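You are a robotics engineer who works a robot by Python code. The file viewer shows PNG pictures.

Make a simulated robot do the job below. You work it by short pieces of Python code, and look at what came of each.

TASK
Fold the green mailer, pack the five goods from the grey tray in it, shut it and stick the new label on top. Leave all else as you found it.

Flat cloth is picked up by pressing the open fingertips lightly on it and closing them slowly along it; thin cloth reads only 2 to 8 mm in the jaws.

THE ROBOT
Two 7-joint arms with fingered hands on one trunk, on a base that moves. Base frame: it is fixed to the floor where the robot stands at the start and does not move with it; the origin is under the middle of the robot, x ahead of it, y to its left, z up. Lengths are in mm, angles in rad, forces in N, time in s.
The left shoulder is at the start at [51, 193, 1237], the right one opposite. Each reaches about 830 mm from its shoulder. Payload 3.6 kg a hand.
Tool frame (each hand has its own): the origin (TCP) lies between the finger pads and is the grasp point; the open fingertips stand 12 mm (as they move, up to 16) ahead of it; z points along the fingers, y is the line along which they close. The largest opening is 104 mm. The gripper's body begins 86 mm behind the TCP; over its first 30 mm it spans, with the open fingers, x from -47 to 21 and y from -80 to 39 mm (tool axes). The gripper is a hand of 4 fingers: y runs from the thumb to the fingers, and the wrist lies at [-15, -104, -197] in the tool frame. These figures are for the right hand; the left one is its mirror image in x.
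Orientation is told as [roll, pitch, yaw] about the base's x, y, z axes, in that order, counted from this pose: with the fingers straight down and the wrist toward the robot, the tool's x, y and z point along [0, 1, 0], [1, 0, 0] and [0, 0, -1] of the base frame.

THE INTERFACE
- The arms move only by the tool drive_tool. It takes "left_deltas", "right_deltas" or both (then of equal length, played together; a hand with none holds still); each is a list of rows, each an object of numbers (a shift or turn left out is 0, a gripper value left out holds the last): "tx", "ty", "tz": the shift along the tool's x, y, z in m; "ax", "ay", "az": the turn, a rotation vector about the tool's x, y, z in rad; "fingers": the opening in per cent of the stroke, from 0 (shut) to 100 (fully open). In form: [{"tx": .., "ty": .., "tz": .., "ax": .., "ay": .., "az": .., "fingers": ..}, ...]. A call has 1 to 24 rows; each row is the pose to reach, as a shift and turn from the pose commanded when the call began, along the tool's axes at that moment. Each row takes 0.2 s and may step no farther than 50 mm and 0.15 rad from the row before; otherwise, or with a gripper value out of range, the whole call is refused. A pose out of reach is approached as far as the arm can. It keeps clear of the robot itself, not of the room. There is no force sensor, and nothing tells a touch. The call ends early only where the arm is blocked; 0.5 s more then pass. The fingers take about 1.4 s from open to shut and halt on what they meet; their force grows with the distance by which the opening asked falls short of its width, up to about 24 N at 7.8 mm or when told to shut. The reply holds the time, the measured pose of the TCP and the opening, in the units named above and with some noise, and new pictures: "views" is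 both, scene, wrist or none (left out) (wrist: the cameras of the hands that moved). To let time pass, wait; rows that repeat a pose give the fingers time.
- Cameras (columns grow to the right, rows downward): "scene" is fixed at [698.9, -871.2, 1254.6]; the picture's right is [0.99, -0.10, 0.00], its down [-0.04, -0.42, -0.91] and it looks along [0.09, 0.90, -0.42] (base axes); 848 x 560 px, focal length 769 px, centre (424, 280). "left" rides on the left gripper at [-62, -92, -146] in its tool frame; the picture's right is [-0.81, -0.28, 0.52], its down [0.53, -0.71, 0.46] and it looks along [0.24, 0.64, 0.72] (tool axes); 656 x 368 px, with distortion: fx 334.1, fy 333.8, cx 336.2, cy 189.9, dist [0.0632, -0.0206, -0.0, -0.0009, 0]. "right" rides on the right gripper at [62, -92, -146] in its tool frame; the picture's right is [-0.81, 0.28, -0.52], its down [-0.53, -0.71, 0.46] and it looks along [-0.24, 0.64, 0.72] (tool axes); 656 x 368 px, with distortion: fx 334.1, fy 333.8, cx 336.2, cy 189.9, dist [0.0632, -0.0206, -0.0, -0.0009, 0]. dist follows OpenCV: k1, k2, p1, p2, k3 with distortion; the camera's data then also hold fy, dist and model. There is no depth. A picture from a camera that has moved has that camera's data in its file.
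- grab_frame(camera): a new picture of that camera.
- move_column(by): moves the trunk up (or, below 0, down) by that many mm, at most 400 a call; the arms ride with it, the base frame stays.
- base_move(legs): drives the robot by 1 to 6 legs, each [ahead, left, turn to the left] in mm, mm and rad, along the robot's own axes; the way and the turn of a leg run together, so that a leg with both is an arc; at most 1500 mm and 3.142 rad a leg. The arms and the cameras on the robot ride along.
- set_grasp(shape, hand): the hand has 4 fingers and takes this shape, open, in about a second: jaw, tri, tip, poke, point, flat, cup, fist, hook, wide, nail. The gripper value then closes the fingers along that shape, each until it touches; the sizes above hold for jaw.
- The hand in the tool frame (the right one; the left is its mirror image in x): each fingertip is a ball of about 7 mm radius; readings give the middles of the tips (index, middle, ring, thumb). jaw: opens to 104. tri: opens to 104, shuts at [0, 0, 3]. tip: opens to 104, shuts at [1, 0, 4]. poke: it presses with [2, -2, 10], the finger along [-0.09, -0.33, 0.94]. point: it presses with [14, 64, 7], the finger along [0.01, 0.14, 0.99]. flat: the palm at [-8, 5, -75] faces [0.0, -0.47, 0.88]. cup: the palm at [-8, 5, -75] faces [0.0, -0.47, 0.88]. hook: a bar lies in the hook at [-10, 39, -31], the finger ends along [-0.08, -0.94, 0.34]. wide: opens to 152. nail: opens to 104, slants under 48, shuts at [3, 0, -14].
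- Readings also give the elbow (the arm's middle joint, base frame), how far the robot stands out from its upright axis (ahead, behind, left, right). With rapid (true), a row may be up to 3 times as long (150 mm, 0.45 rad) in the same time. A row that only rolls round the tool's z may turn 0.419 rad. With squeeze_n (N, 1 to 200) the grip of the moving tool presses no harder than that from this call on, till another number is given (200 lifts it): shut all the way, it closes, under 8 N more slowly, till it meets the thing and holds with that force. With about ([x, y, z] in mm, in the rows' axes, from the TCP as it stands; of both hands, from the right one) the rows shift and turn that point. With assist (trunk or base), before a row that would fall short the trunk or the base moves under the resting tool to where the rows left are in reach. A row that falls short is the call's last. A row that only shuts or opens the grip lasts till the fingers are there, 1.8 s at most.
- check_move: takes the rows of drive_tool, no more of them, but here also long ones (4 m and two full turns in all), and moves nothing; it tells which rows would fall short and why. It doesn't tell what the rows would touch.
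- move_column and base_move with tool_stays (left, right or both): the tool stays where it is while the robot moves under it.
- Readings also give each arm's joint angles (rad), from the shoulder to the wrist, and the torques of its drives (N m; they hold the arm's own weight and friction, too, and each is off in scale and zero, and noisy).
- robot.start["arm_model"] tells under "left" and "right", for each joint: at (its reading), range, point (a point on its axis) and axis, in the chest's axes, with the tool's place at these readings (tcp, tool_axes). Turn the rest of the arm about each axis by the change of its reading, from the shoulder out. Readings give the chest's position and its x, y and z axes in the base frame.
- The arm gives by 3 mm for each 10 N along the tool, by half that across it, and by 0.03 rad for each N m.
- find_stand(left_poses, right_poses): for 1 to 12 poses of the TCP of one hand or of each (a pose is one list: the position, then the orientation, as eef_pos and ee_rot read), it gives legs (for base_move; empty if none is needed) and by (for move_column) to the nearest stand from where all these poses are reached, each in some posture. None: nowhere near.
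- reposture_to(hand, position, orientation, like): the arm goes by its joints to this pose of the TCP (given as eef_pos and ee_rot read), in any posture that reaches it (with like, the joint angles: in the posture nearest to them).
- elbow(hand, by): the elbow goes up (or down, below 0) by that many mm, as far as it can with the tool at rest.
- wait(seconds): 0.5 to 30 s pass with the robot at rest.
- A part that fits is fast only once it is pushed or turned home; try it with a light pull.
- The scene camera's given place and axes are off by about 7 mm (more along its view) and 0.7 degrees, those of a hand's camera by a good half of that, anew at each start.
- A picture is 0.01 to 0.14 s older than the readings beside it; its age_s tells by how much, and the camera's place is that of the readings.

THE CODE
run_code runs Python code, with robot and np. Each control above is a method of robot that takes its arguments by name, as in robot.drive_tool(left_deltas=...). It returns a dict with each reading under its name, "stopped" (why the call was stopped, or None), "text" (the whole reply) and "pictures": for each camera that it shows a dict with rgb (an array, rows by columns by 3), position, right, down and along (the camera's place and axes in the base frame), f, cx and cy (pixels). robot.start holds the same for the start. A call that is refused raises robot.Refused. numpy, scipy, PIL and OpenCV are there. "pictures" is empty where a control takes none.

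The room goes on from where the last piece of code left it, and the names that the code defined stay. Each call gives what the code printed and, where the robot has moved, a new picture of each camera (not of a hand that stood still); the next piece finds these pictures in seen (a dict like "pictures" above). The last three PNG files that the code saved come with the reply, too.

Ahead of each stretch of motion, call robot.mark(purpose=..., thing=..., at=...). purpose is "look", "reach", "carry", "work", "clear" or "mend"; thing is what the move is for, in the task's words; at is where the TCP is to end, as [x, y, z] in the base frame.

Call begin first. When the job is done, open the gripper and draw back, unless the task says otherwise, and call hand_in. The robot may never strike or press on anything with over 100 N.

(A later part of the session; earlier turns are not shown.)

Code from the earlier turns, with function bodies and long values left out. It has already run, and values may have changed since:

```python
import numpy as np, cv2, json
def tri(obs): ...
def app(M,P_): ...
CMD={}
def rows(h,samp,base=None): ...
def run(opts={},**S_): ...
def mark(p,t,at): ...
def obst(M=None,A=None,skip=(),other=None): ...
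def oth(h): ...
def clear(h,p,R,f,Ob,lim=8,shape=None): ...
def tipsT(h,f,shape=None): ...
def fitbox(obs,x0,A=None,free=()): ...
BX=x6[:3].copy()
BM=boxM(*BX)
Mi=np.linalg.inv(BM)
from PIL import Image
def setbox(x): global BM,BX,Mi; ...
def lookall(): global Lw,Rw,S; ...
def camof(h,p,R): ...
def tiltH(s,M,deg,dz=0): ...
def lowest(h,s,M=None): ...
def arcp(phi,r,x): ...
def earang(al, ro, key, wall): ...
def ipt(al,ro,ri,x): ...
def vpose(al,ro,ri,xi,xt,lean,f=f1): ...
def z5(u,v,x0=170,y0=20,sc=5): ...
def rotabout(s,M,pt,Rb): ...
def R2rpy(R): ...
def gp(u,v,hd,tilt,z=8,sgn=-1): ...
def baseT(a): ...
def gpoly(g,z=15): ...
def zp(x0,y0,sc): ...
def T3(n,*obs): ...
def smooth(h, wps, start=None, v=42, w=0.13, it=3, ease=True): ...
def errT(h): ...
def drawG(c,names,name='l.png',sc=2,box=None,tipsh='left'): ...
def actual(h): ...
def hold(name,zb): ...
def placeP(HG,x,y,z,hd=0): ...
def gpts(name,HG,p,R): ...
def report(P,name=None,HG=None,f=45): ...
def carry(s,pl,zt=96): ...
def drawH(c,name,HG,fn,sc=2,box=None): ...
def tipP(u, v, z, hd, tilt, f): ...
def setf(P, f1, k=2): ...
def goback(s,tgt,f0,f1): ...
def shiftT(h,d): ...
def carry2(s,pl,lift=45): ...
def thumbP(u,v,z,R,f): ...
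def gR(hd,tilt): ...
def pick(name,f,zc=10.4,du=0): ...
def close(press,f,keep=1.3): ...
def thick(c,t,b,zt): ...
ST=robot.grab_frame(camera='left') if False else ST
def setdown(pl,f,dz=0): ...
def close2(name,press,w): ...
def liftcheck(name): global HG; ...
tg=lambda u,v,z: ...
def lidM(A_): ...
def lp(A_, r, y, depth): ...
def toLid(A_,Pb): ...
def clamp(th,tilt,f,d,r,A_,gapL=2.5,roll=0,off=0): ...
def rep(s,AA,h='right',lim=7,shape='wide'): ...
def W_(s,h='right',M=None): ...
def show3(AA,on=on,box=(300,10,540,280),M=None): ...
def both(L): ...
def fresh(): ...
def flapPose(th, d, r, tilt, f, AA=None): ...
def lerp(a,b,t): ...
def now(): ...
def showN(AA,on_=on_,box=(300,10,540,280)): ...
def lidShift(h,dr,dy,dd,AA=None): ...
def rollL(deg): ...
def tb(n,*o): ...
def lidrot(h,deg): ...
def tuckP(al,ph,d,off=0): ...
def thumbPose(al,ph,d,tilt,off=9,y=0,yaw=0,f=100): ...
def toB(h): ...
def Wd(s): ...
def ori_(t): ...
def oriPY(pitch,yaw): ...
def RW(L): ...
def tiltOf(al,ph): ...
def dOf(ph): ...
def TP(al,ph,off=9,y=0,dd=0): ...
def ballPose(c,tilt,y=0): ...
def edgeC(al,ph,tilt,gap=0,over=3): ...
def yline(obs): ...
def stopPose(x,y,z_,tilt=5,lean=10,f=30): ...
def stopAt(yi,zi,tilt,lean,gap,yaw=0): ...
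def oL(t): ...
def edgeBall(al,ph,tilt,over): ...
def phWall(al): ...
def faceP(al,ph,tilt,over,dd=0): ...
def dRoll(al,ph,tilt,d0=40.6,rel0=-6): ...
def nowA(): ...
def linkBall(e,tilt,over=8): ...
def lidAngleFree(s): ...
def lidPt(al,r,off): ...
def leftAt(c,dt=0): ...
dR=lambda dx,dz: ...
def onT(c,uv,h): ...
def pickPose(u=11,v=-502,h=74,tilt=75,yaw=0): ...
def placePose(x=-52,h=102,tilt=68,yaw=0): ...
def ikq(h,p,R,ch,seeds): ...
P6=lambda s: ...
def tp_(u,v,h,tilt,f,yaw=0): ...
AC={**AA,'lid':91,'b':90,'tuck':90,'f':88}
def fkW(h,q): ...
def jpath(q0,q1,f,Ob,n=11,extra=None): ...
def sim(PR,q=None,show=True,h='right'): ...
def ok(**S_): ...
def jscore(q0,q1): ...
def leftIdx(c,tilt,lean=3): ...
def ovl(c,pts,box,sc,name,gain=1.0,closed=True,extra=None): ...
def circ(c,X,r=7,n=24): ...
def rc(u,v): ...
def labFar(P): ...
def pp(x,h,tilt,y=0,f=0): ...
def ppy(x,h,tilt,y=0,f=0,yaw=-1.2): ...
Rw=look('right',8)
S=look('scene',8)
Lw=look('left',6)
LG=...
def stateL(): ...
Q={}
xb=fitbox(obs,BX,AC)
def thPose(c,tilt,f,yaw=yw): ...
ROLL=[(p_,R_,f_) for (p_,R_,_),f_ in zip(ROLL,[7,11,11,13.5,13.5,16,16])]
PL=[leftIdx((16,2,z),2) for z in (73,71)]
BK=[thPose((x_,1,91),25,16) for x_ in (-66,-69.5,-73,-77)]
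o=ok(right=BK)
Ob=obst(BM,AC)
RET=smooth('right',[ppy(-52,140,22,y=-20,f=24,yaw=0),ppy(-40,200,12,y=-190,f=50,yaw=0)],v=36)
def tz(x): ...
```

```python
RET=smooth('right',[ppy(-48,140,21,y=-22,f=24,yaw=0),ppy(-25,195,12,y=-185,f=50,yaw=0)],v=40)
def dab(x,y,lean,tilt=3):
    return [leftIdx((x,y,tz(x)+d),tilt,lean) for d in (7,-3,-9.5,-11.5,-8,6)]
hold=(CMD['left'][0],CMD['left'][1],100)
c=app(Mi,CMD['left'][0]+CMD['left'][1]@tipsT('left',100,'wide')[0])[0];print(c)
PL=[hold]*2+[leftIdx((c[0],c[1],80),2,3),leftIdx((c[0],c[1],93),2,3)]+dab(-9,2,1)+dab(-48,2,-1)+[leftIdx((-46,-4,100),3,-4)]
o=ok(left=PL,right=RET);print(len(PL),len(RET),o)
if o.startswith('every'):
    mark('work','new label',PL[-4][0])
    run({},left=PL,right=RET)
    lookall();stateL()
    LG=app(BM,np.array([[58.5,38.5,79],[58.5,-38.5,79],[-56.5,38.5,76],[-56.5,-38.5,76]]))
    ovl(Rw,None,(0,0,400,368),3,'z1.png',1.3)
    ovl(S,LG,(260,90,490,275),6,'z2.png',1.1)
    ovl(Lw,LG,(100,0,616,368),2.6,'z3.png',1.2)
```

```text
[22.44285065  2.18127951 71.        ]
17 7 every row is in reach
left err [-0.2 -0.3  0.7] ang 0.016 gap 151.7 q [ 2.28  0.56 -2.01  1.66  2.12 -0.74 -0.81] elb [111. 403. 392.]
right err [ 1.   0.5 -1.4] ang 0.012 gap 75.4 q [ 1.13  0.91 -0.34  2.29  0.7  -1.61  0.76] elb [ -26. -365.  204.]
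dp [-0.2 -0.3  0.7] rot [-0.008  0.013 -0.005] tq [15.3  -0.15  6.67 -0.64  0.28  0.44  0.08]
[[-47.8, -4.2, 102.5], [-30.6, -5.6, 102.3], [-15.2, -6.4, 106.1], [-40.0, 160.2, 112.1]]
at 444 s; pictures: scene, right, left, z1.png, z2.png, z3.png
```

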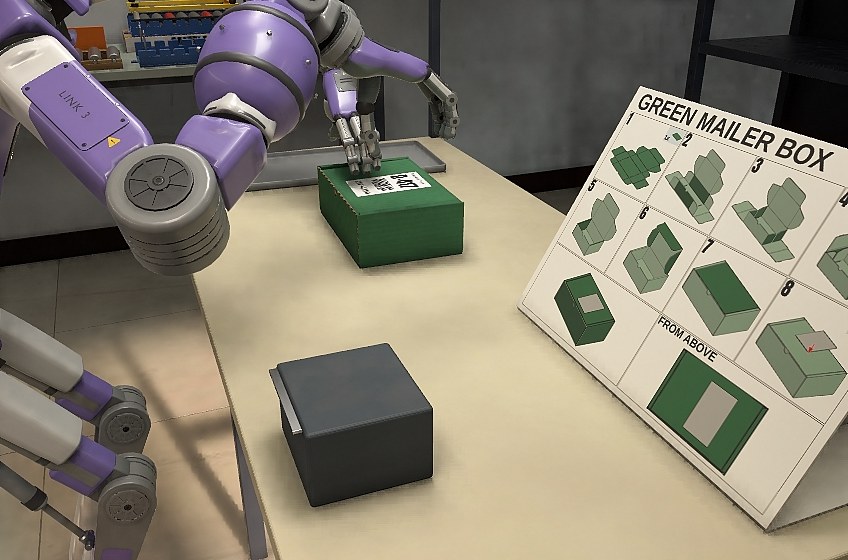

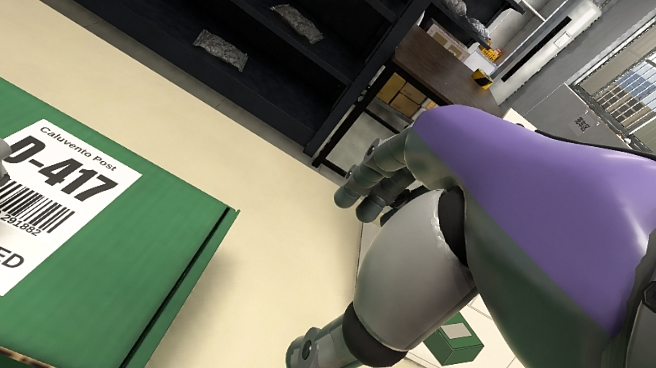

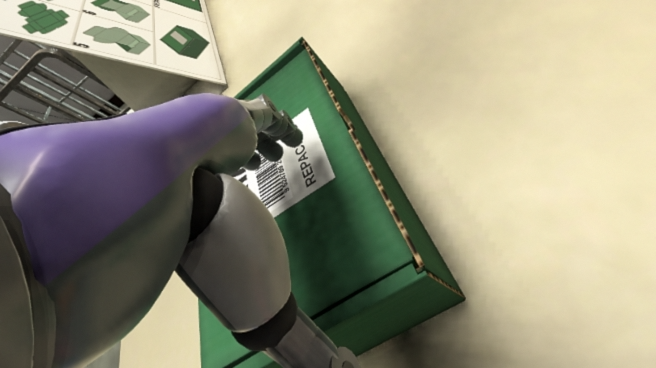

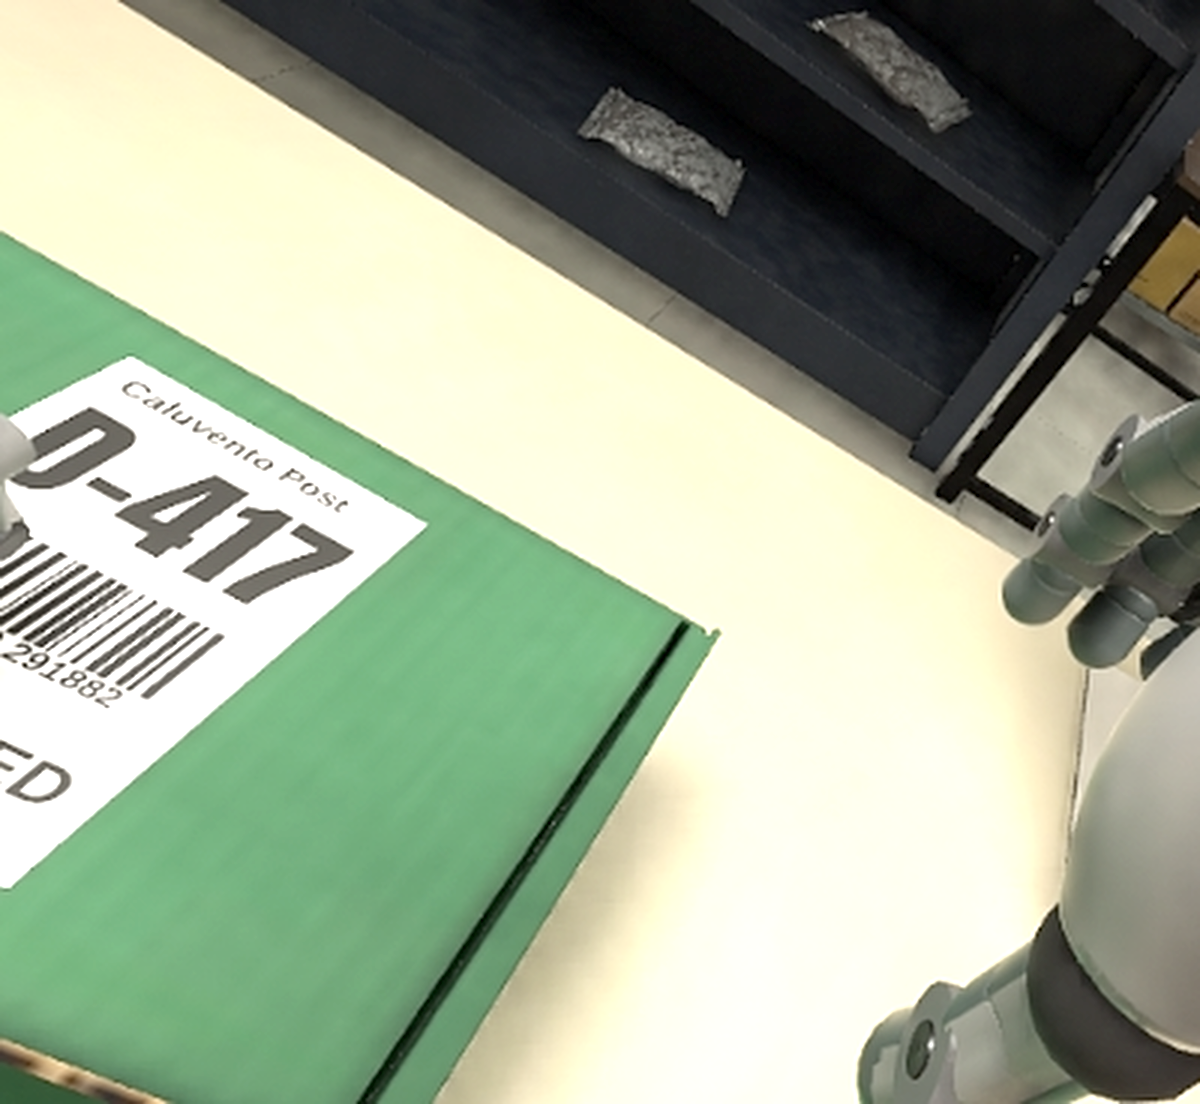

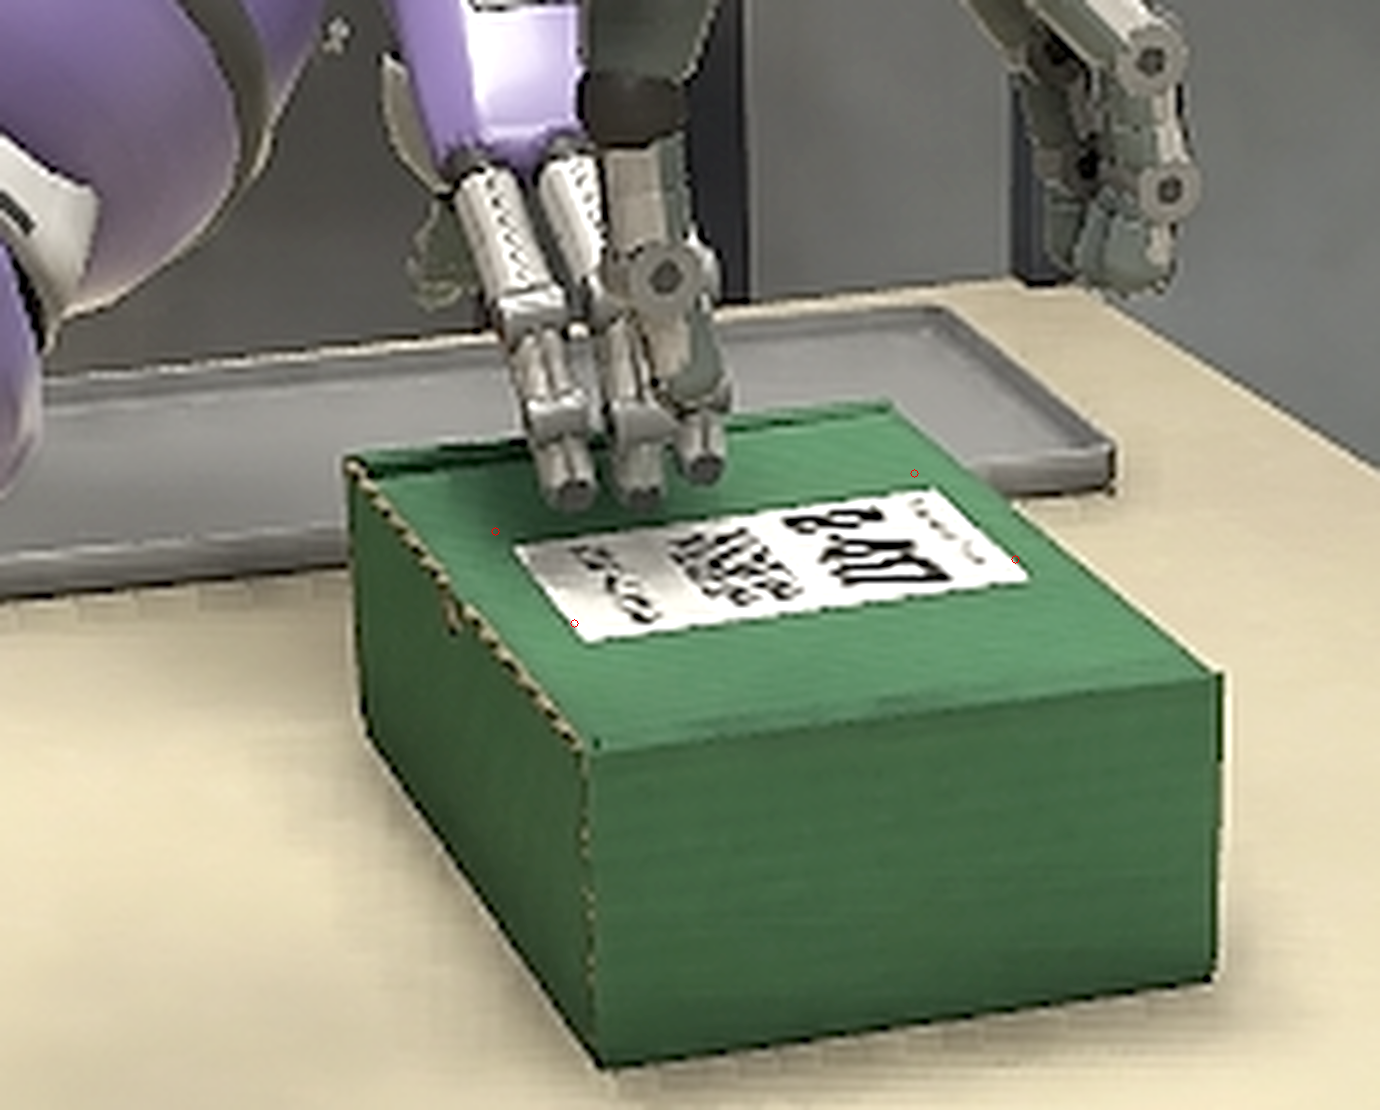

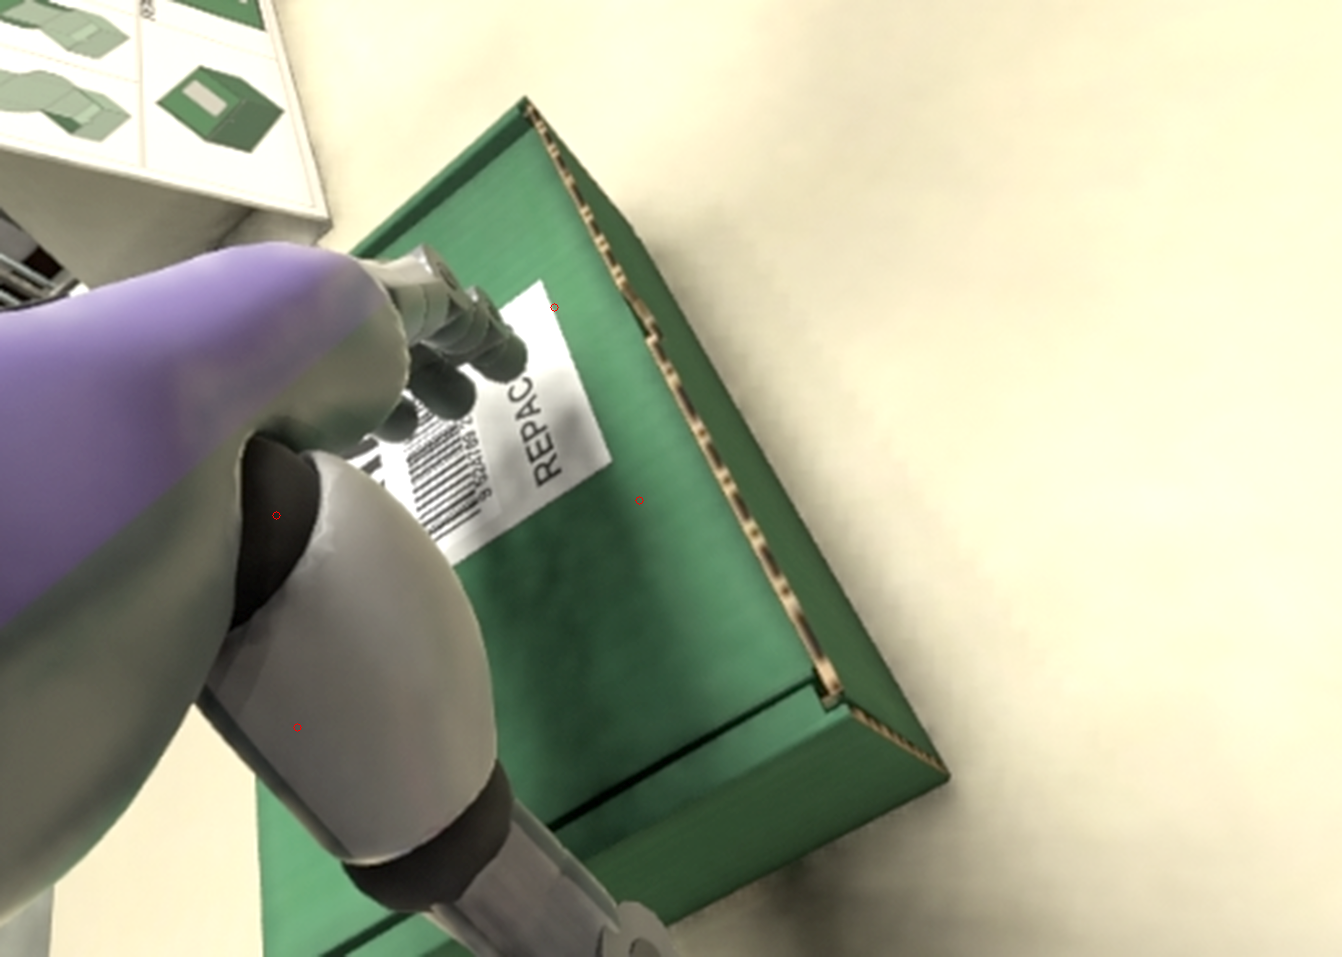

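```python
zs=zp(260,90,6);zl=zp(100,0,2.6);zr=zp(0,0,3)
obs=[(Lw,zl(848,708),None,(-78,121.5,78)),(Lw,zl(949,778),None,(-78,121.5,0)),(Lw,zl(525,96),None,(-78,-121.5,78)),
     (S,zs(1224,676),None,(78,-121.5,78)),(S,zs(1216,980),None,(78,-121.5,0)),(S,zs(603,1071),None,(-78,-121.5,0)),(S,zs(590,757),None,(-78,-121.5,78)),(S,zs(343,457),None,(-78,121.5,78))]
xb=fitbox(obs,BX,AC);setbox(xb);Ob=obst(BM,AC,other=oth('right'))
for n,o in [('NL',[(S,*zs(513,547)),(Lw,*zl(612,462))]),('NR',[(S,*zs(584,642)),(Lw,*zl(542,280))]),('FL',[(S,*zs(931,489)),rc(131,355)]),('FR',[(S,*zs(1030,579)),rc(428,523)])]:
    X,e=tri(o);Q[n]=app(Mi,X)[0];print(n,Q[n].round(1),e)
def dab(x,y,lean,tilt=3):
    return [leftIdx((x,y+.6*max(0,-d),tz(x)+d),tilt,lean) for d in (8,-3,-9,-11,-7,7)]
D1=dab(-48,-27,-7)+dab(-8,-27,-7)+dab(33,-27,-7)
D2=[leftIdx((33,2,98),3,-5)]+dab(33,29,-3)+dab(-8,29,-3)+dab(-48,29,-3)
print(ok(left=D1),ok(left=D2))
for s in D1[3::6]+D2[4::6]: print(clear('left',*s,{k:v for k,v in Ob.items() if k!='lid'},25))
```

```text
[301.7  -1.1  -1.9] {} median 0.9 bad []
NL [-54.4  37.5  76.2] [0.7, 0.7]
NR [-56.3 -38.4  75.9] [0.6, 0.6]
FL [60.6 38.9 80.1] [2.2, 2.2]
FR [ 60.7 -36.7  79.1] [2.2, 2.2]
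every row is in reach every row is in reach
W442 f:f0_7 21, tuck:f0_8 14, fL:th_7 20, dL:th_6 22, oL:th_7 15, iL:th_6 18
W481 dL:th_6 22, oL:th_7 16, iL:th_6 19
W522 b:f2_9 1, bL:th_7 22, dL:th_6 22, oL:th_7 17, iL:th_6 19
W517 b:f2_9 1
W476 
W436 f:f0_7 21, tuck:f0_8 14
at 444 s; pictures: scene
```

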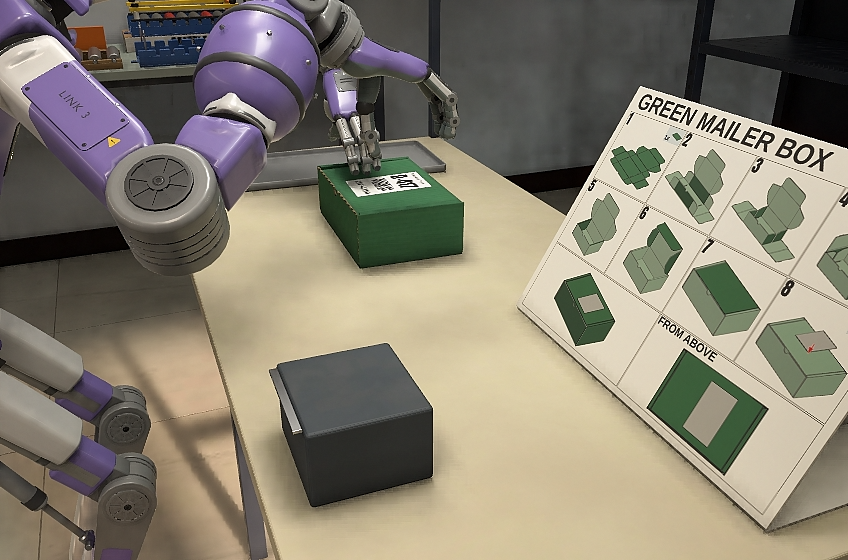

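```python
D1=[leftIdx((-46,-14,97),3,-6)]+dab(-45,-27,-7)+dab(-5,-27,-7)+dab(35,-27,-7)+[leftIdx((35,-12,99),3,-6)]
o=ok(left=D1);print(o)
if o.startswith('every'):
    mark('work','new label',D1[-4][0])
    run({},left=D1)
    lookall();stateL()
    LG=app(BM,np.array([[60.6,38.5,79],[60.6,-37.5,79],[-54.4,37.5,76],[-56,-38.5,76]]))
    ovl(Rw,LG,(0,0,400,368),3,'z1.png',1.3)
    ovl(S,LG,(260,90,490,275),6,'z2.png',1.1)
    ovl(Lw,LG,(200,0,656,368),2.8,'z3.png',1.2)
```

```text
every row is in reach
left err [ 0.3 -0.7 -1.2] ang 0.016 gap 151.5 q [ 2.16  0.33 -1.9   1.17  2.21 -0.96 -1.02] elb [138. 332. 365.]
dp [ 0.3 -0.7 -1.2] rot [-0.006  0.009 -0.012] tq [17.59 -0.22  5.97 -1.26  0.46  0.19  0.11]
[[32.8, -13.0, 99.4], [50.0, -14.4, 98.3], [66.1, -16.5, 103.1], [42.5, 150.9, 115.4]]
at 448 s; pictures: scene, left, z1.png, z2.png, z3.png
```

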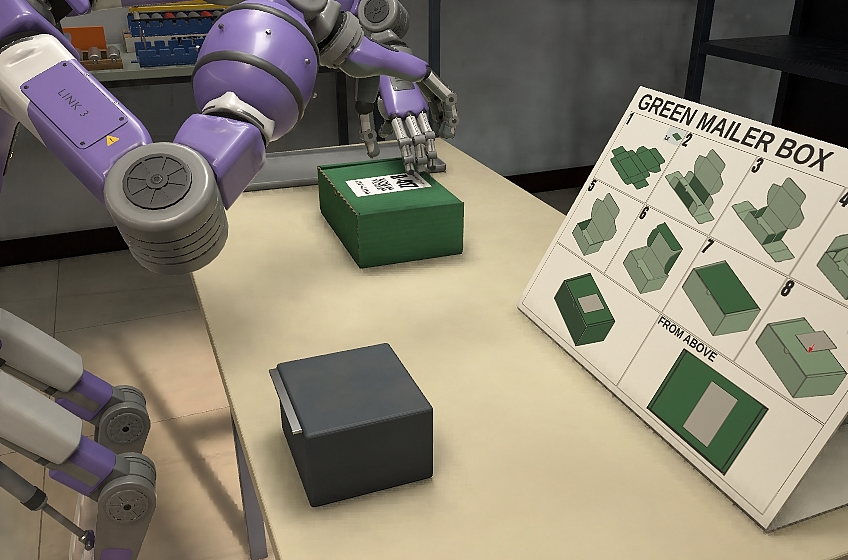

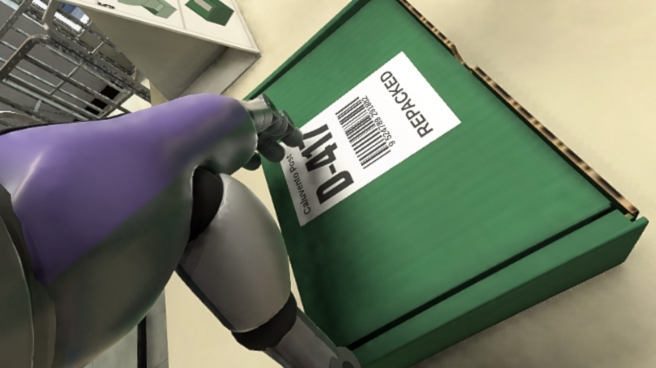

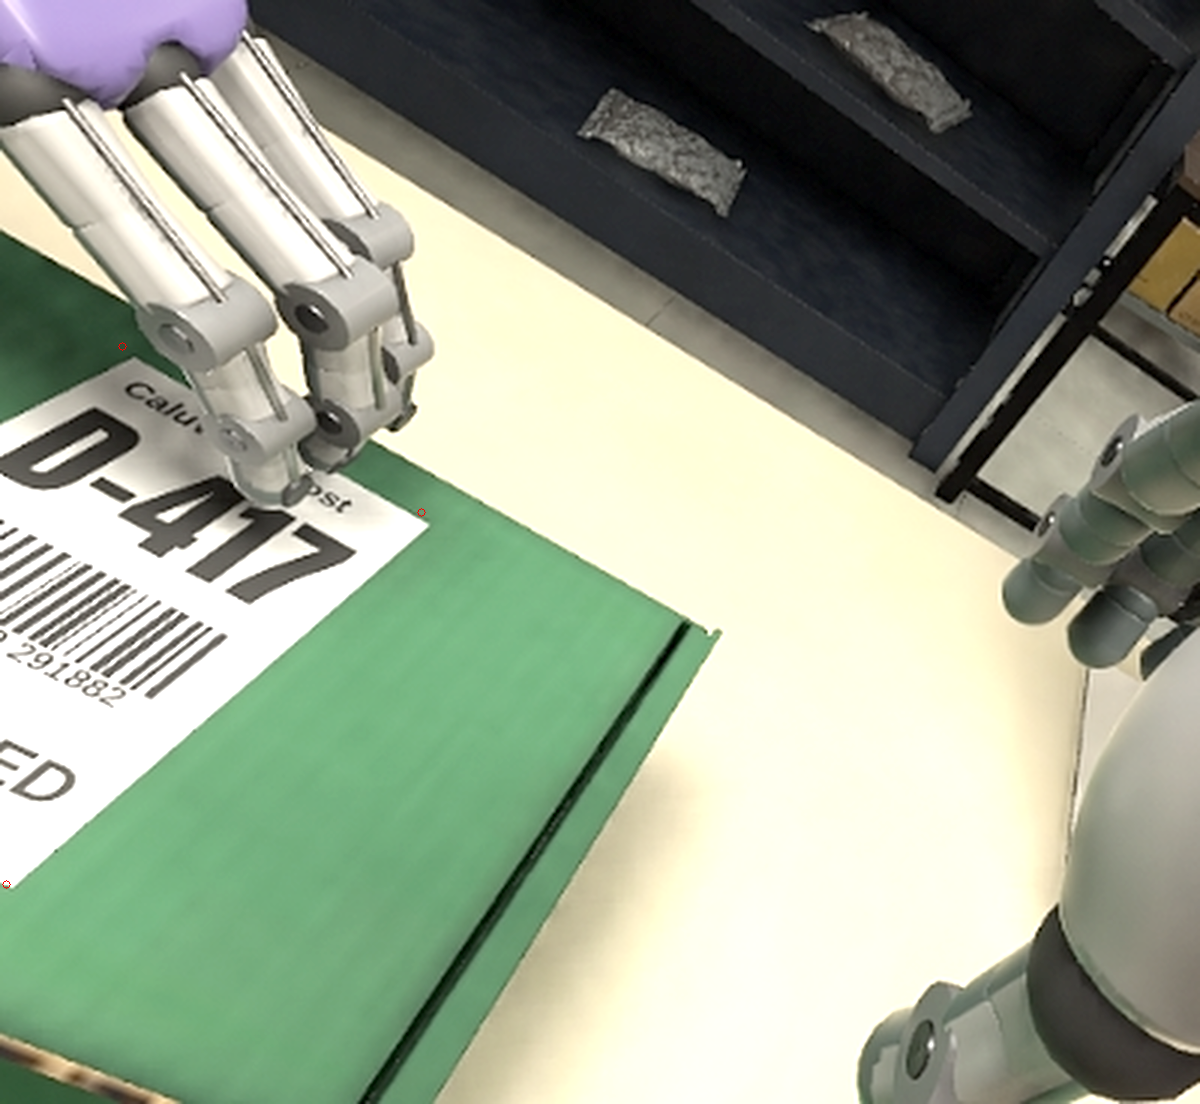

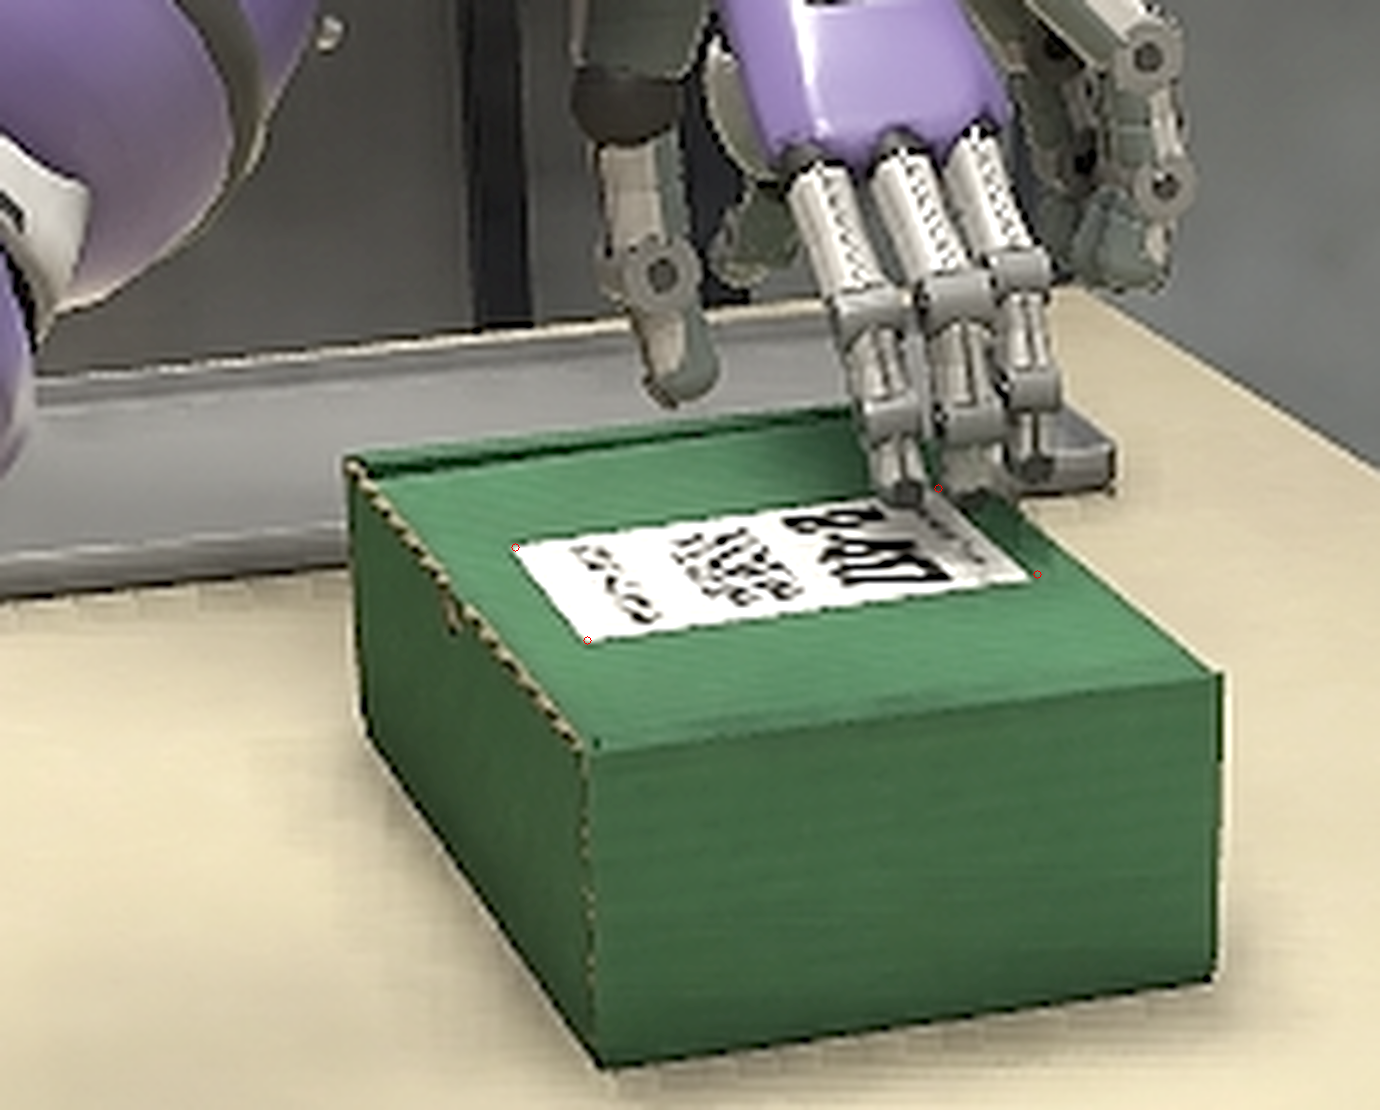

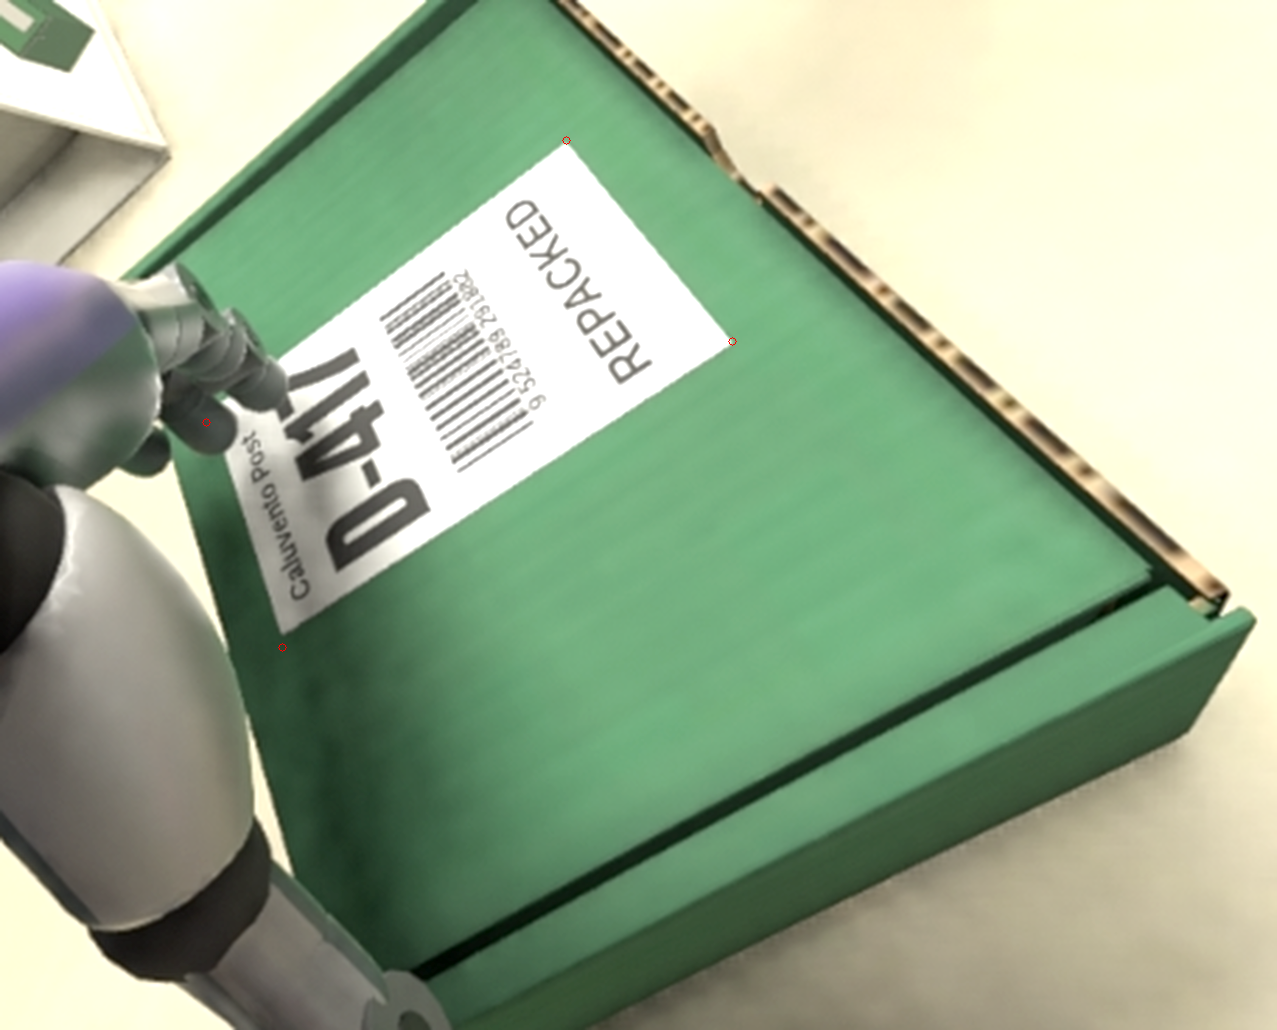

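```python
D2=[leftIdx((35,12,97),3,-4)]+dab(35,30,-3)+dab(-5,30,-3)+dab(-45,30,-3)
UP=smooth('left',[leftIdx((-42,45,135),6,-1),leftIdx((-15,135,200),14,0)],start=D2[-1],v=38)
o=ok(left=D2);o2=robot.check_move(left_deltas=rows('left',[D2[-1]]+UP))['text'].split('\n')[0][:200];print(o,o2,len(UP))
for s in UP: print(clear('left',*s,Ob,25))
if o.startswith('every') and o2.startswith('every'):
    mark('work','new label',D2[-3][0])
    run({},left=D2)
    mark('clear','new label',UP[-1][0])
    run({},left=UP)
    lookall();stateL()
    ovl(Rw,None,(0,0,400,368),3,'z1.png',1.3)
    ovl(S,None,(260,90,490,275),6,'z2.png',1.1)
    ovl(Lw,None,(0,0,656,368),2,'z3.png',1.2)
```

```text
every row is in reach every row is in reach 6
W434 lid:f1_9 23
W430 
W431 
W435 
W441 
W444 
left err [ 0.8 -0.6 -1.3] ang 0.019 gap 151.3 q [ 2.22  0.62 -1.98  1.65  2.12 -0.76 -0.9 ] elb [106. 419. 380.]
left err [-0.4  1.1 -1.8] ang 0.020 gap 151.1 q [ 2.37  0.92 -1.88  1.67  2.2  -0.93 -1.15] elb [ 41. 491. 399.]
dp [-0.5  1.1 -1.8] rot [-0.014  0.01  -0.01 ] tq [13.35 -1.9   7.21 -0.98  0.44  0.36  0.08]
[[-15.6, 136.7, 199.5], [0.7, 135.7, 202.4], [16.0, 134.9, 209.2], [-7.1, 301.8, 197.1]]
at 454 s; pictures: scene, left, z1.png, z2.png, z3.png
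```

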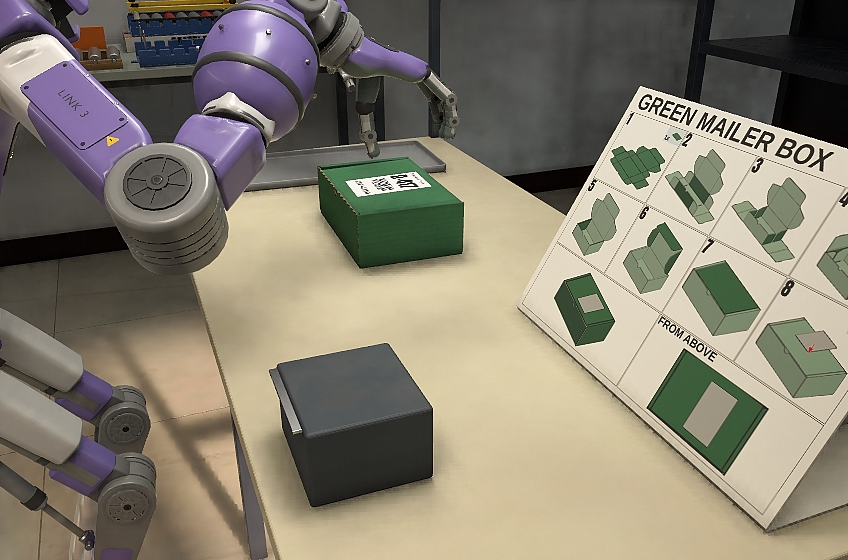

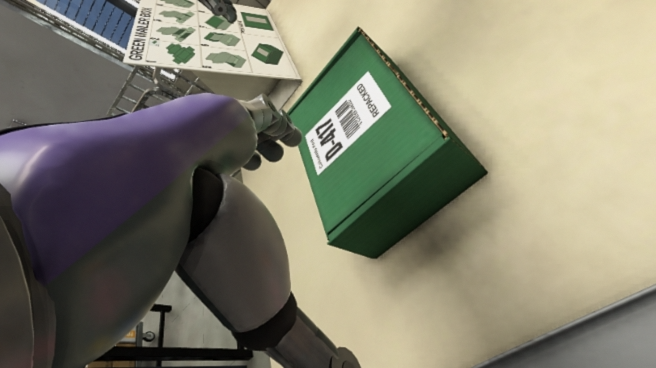

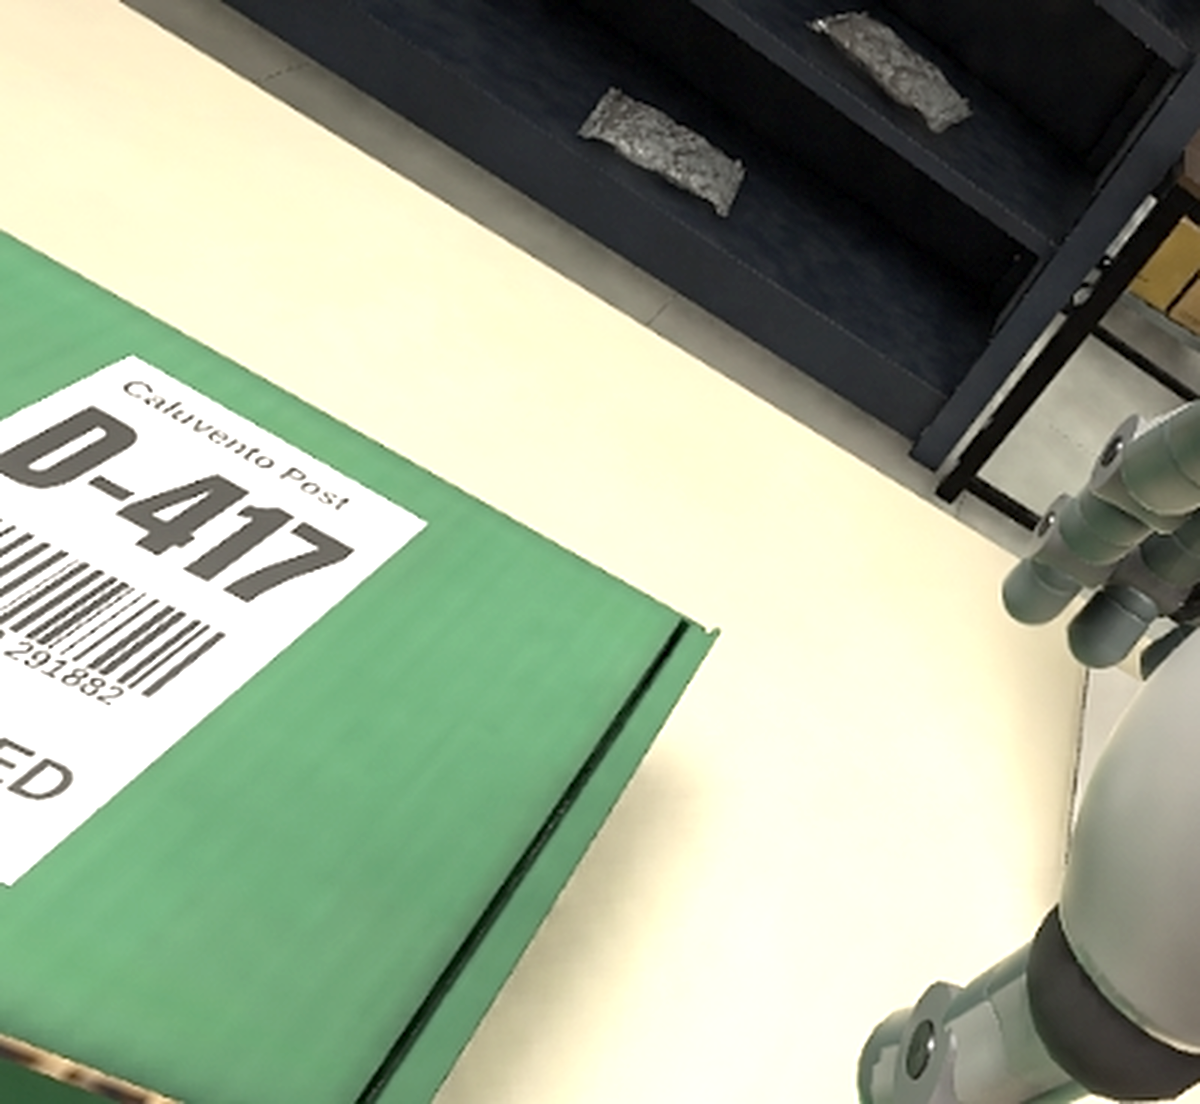

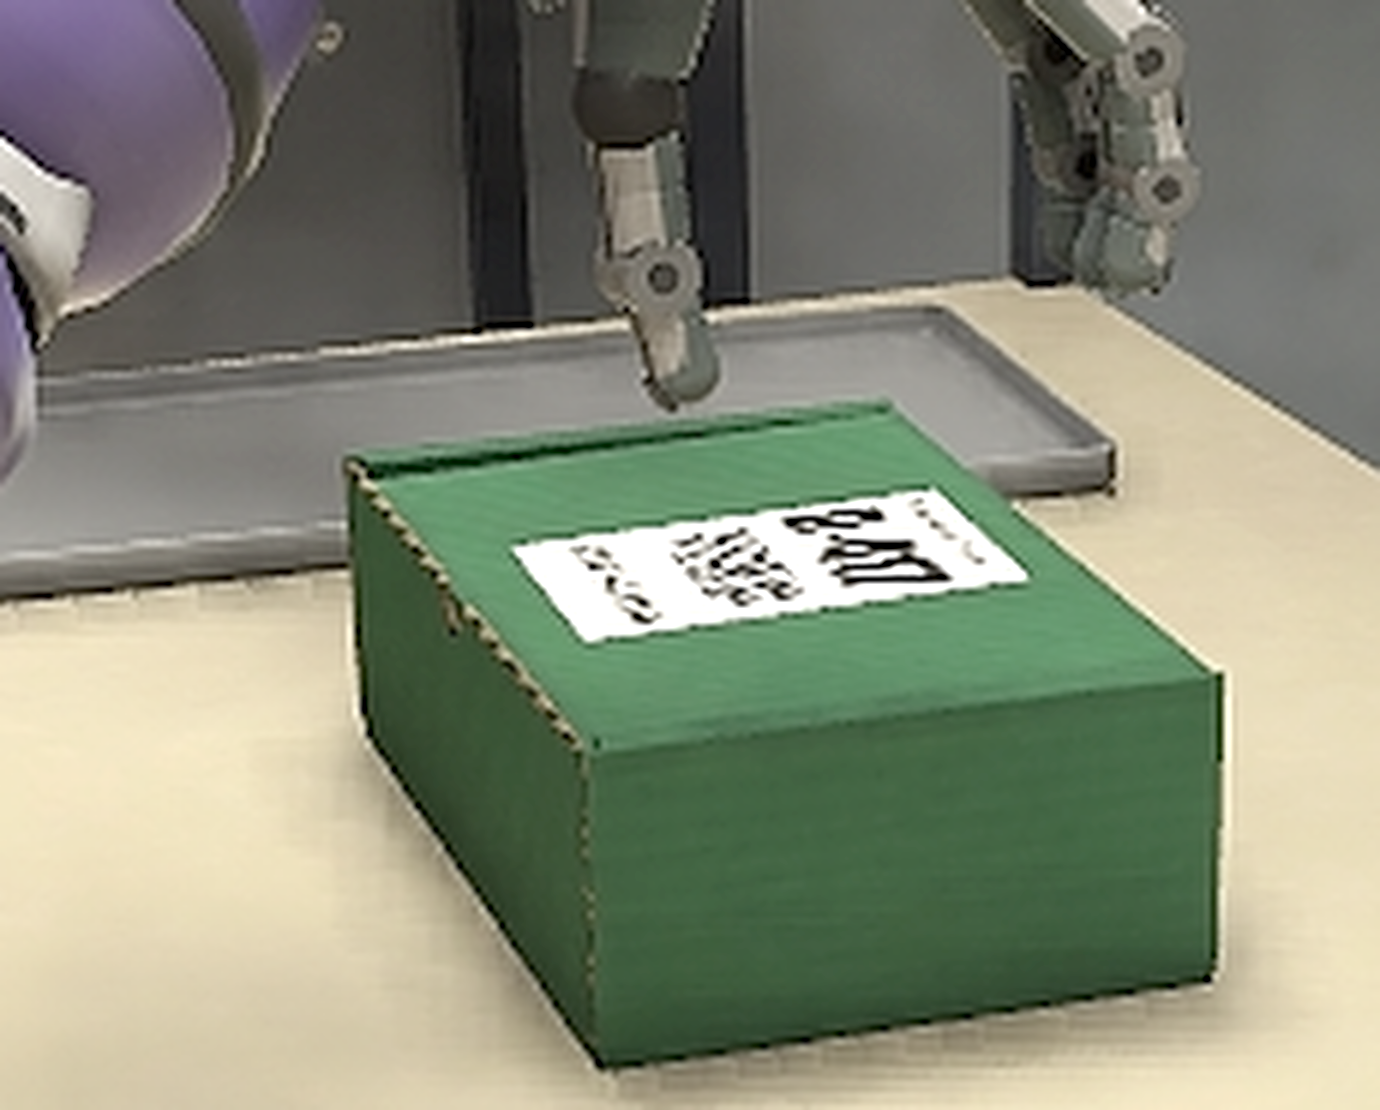

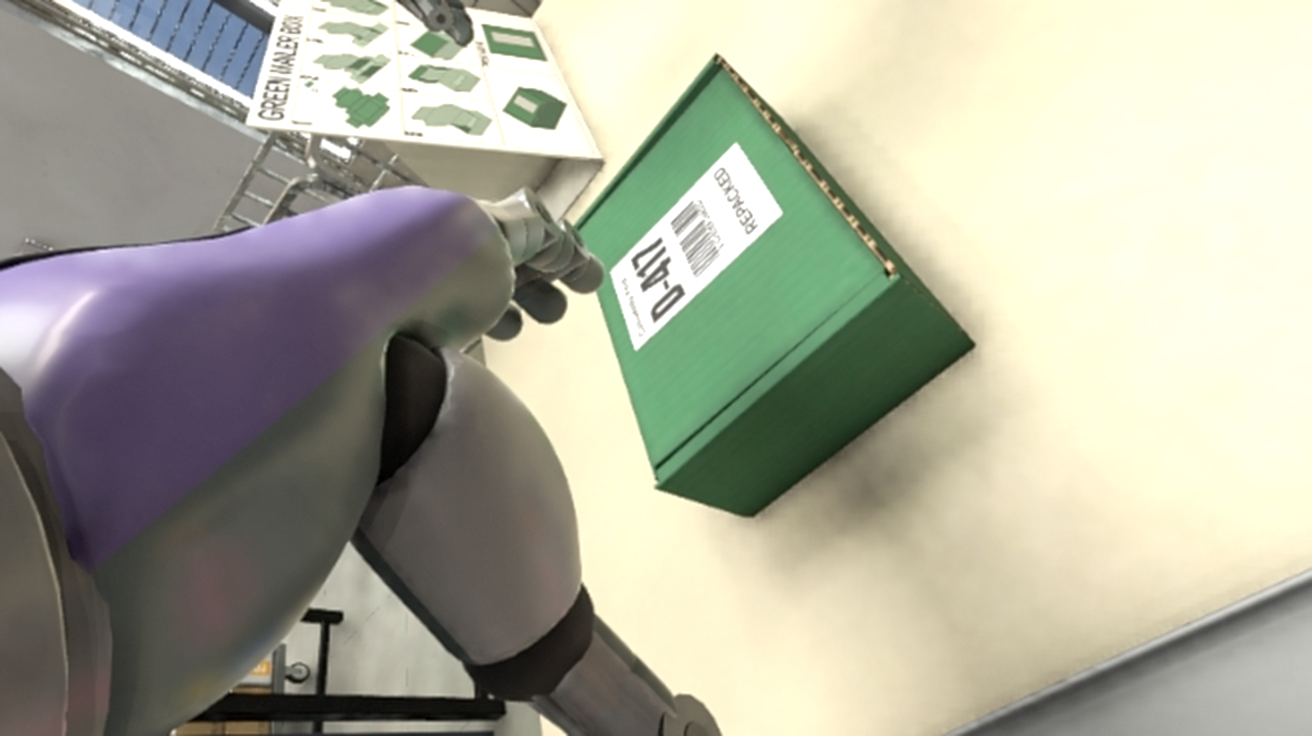

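```python
a=robot.start['pictures']['scene']['rgb'];b=robot.grab_frame(camera='scene')['pictures']['scene']['rgb']
Image.fromarray(np.vstack([a,b])).save('z1.png')
Image.fromarray(cv2.resize((a/2+b/2).astype('uint8'),None,fx=1.6,fy=1.6,interpolation=cv2.INTER_CUBIC)).save('z2.png')
print({h:np.array([app(Mi,x)[0] for x in v]).round().tolist() for h,v in nowA().items()},ST['left_finger_gap'],ST['right_finger_gap'])
```

```text
{'left': [[-16.0, 137.0, 200.0], [1.0, 136.0, 202.0], [16.0, 135.0, 209.0], [-7.0, 302.0, 197.0]], 'right': [[23.0, -164.0, 199.0], [23.0, -181.0, 199.0], [23.0, -199.0, 201.0], [-66.0, -171.0, 181.0]]} 151.1 75.4
at 454 s; pictures: scene, z1.png, z2.png
```

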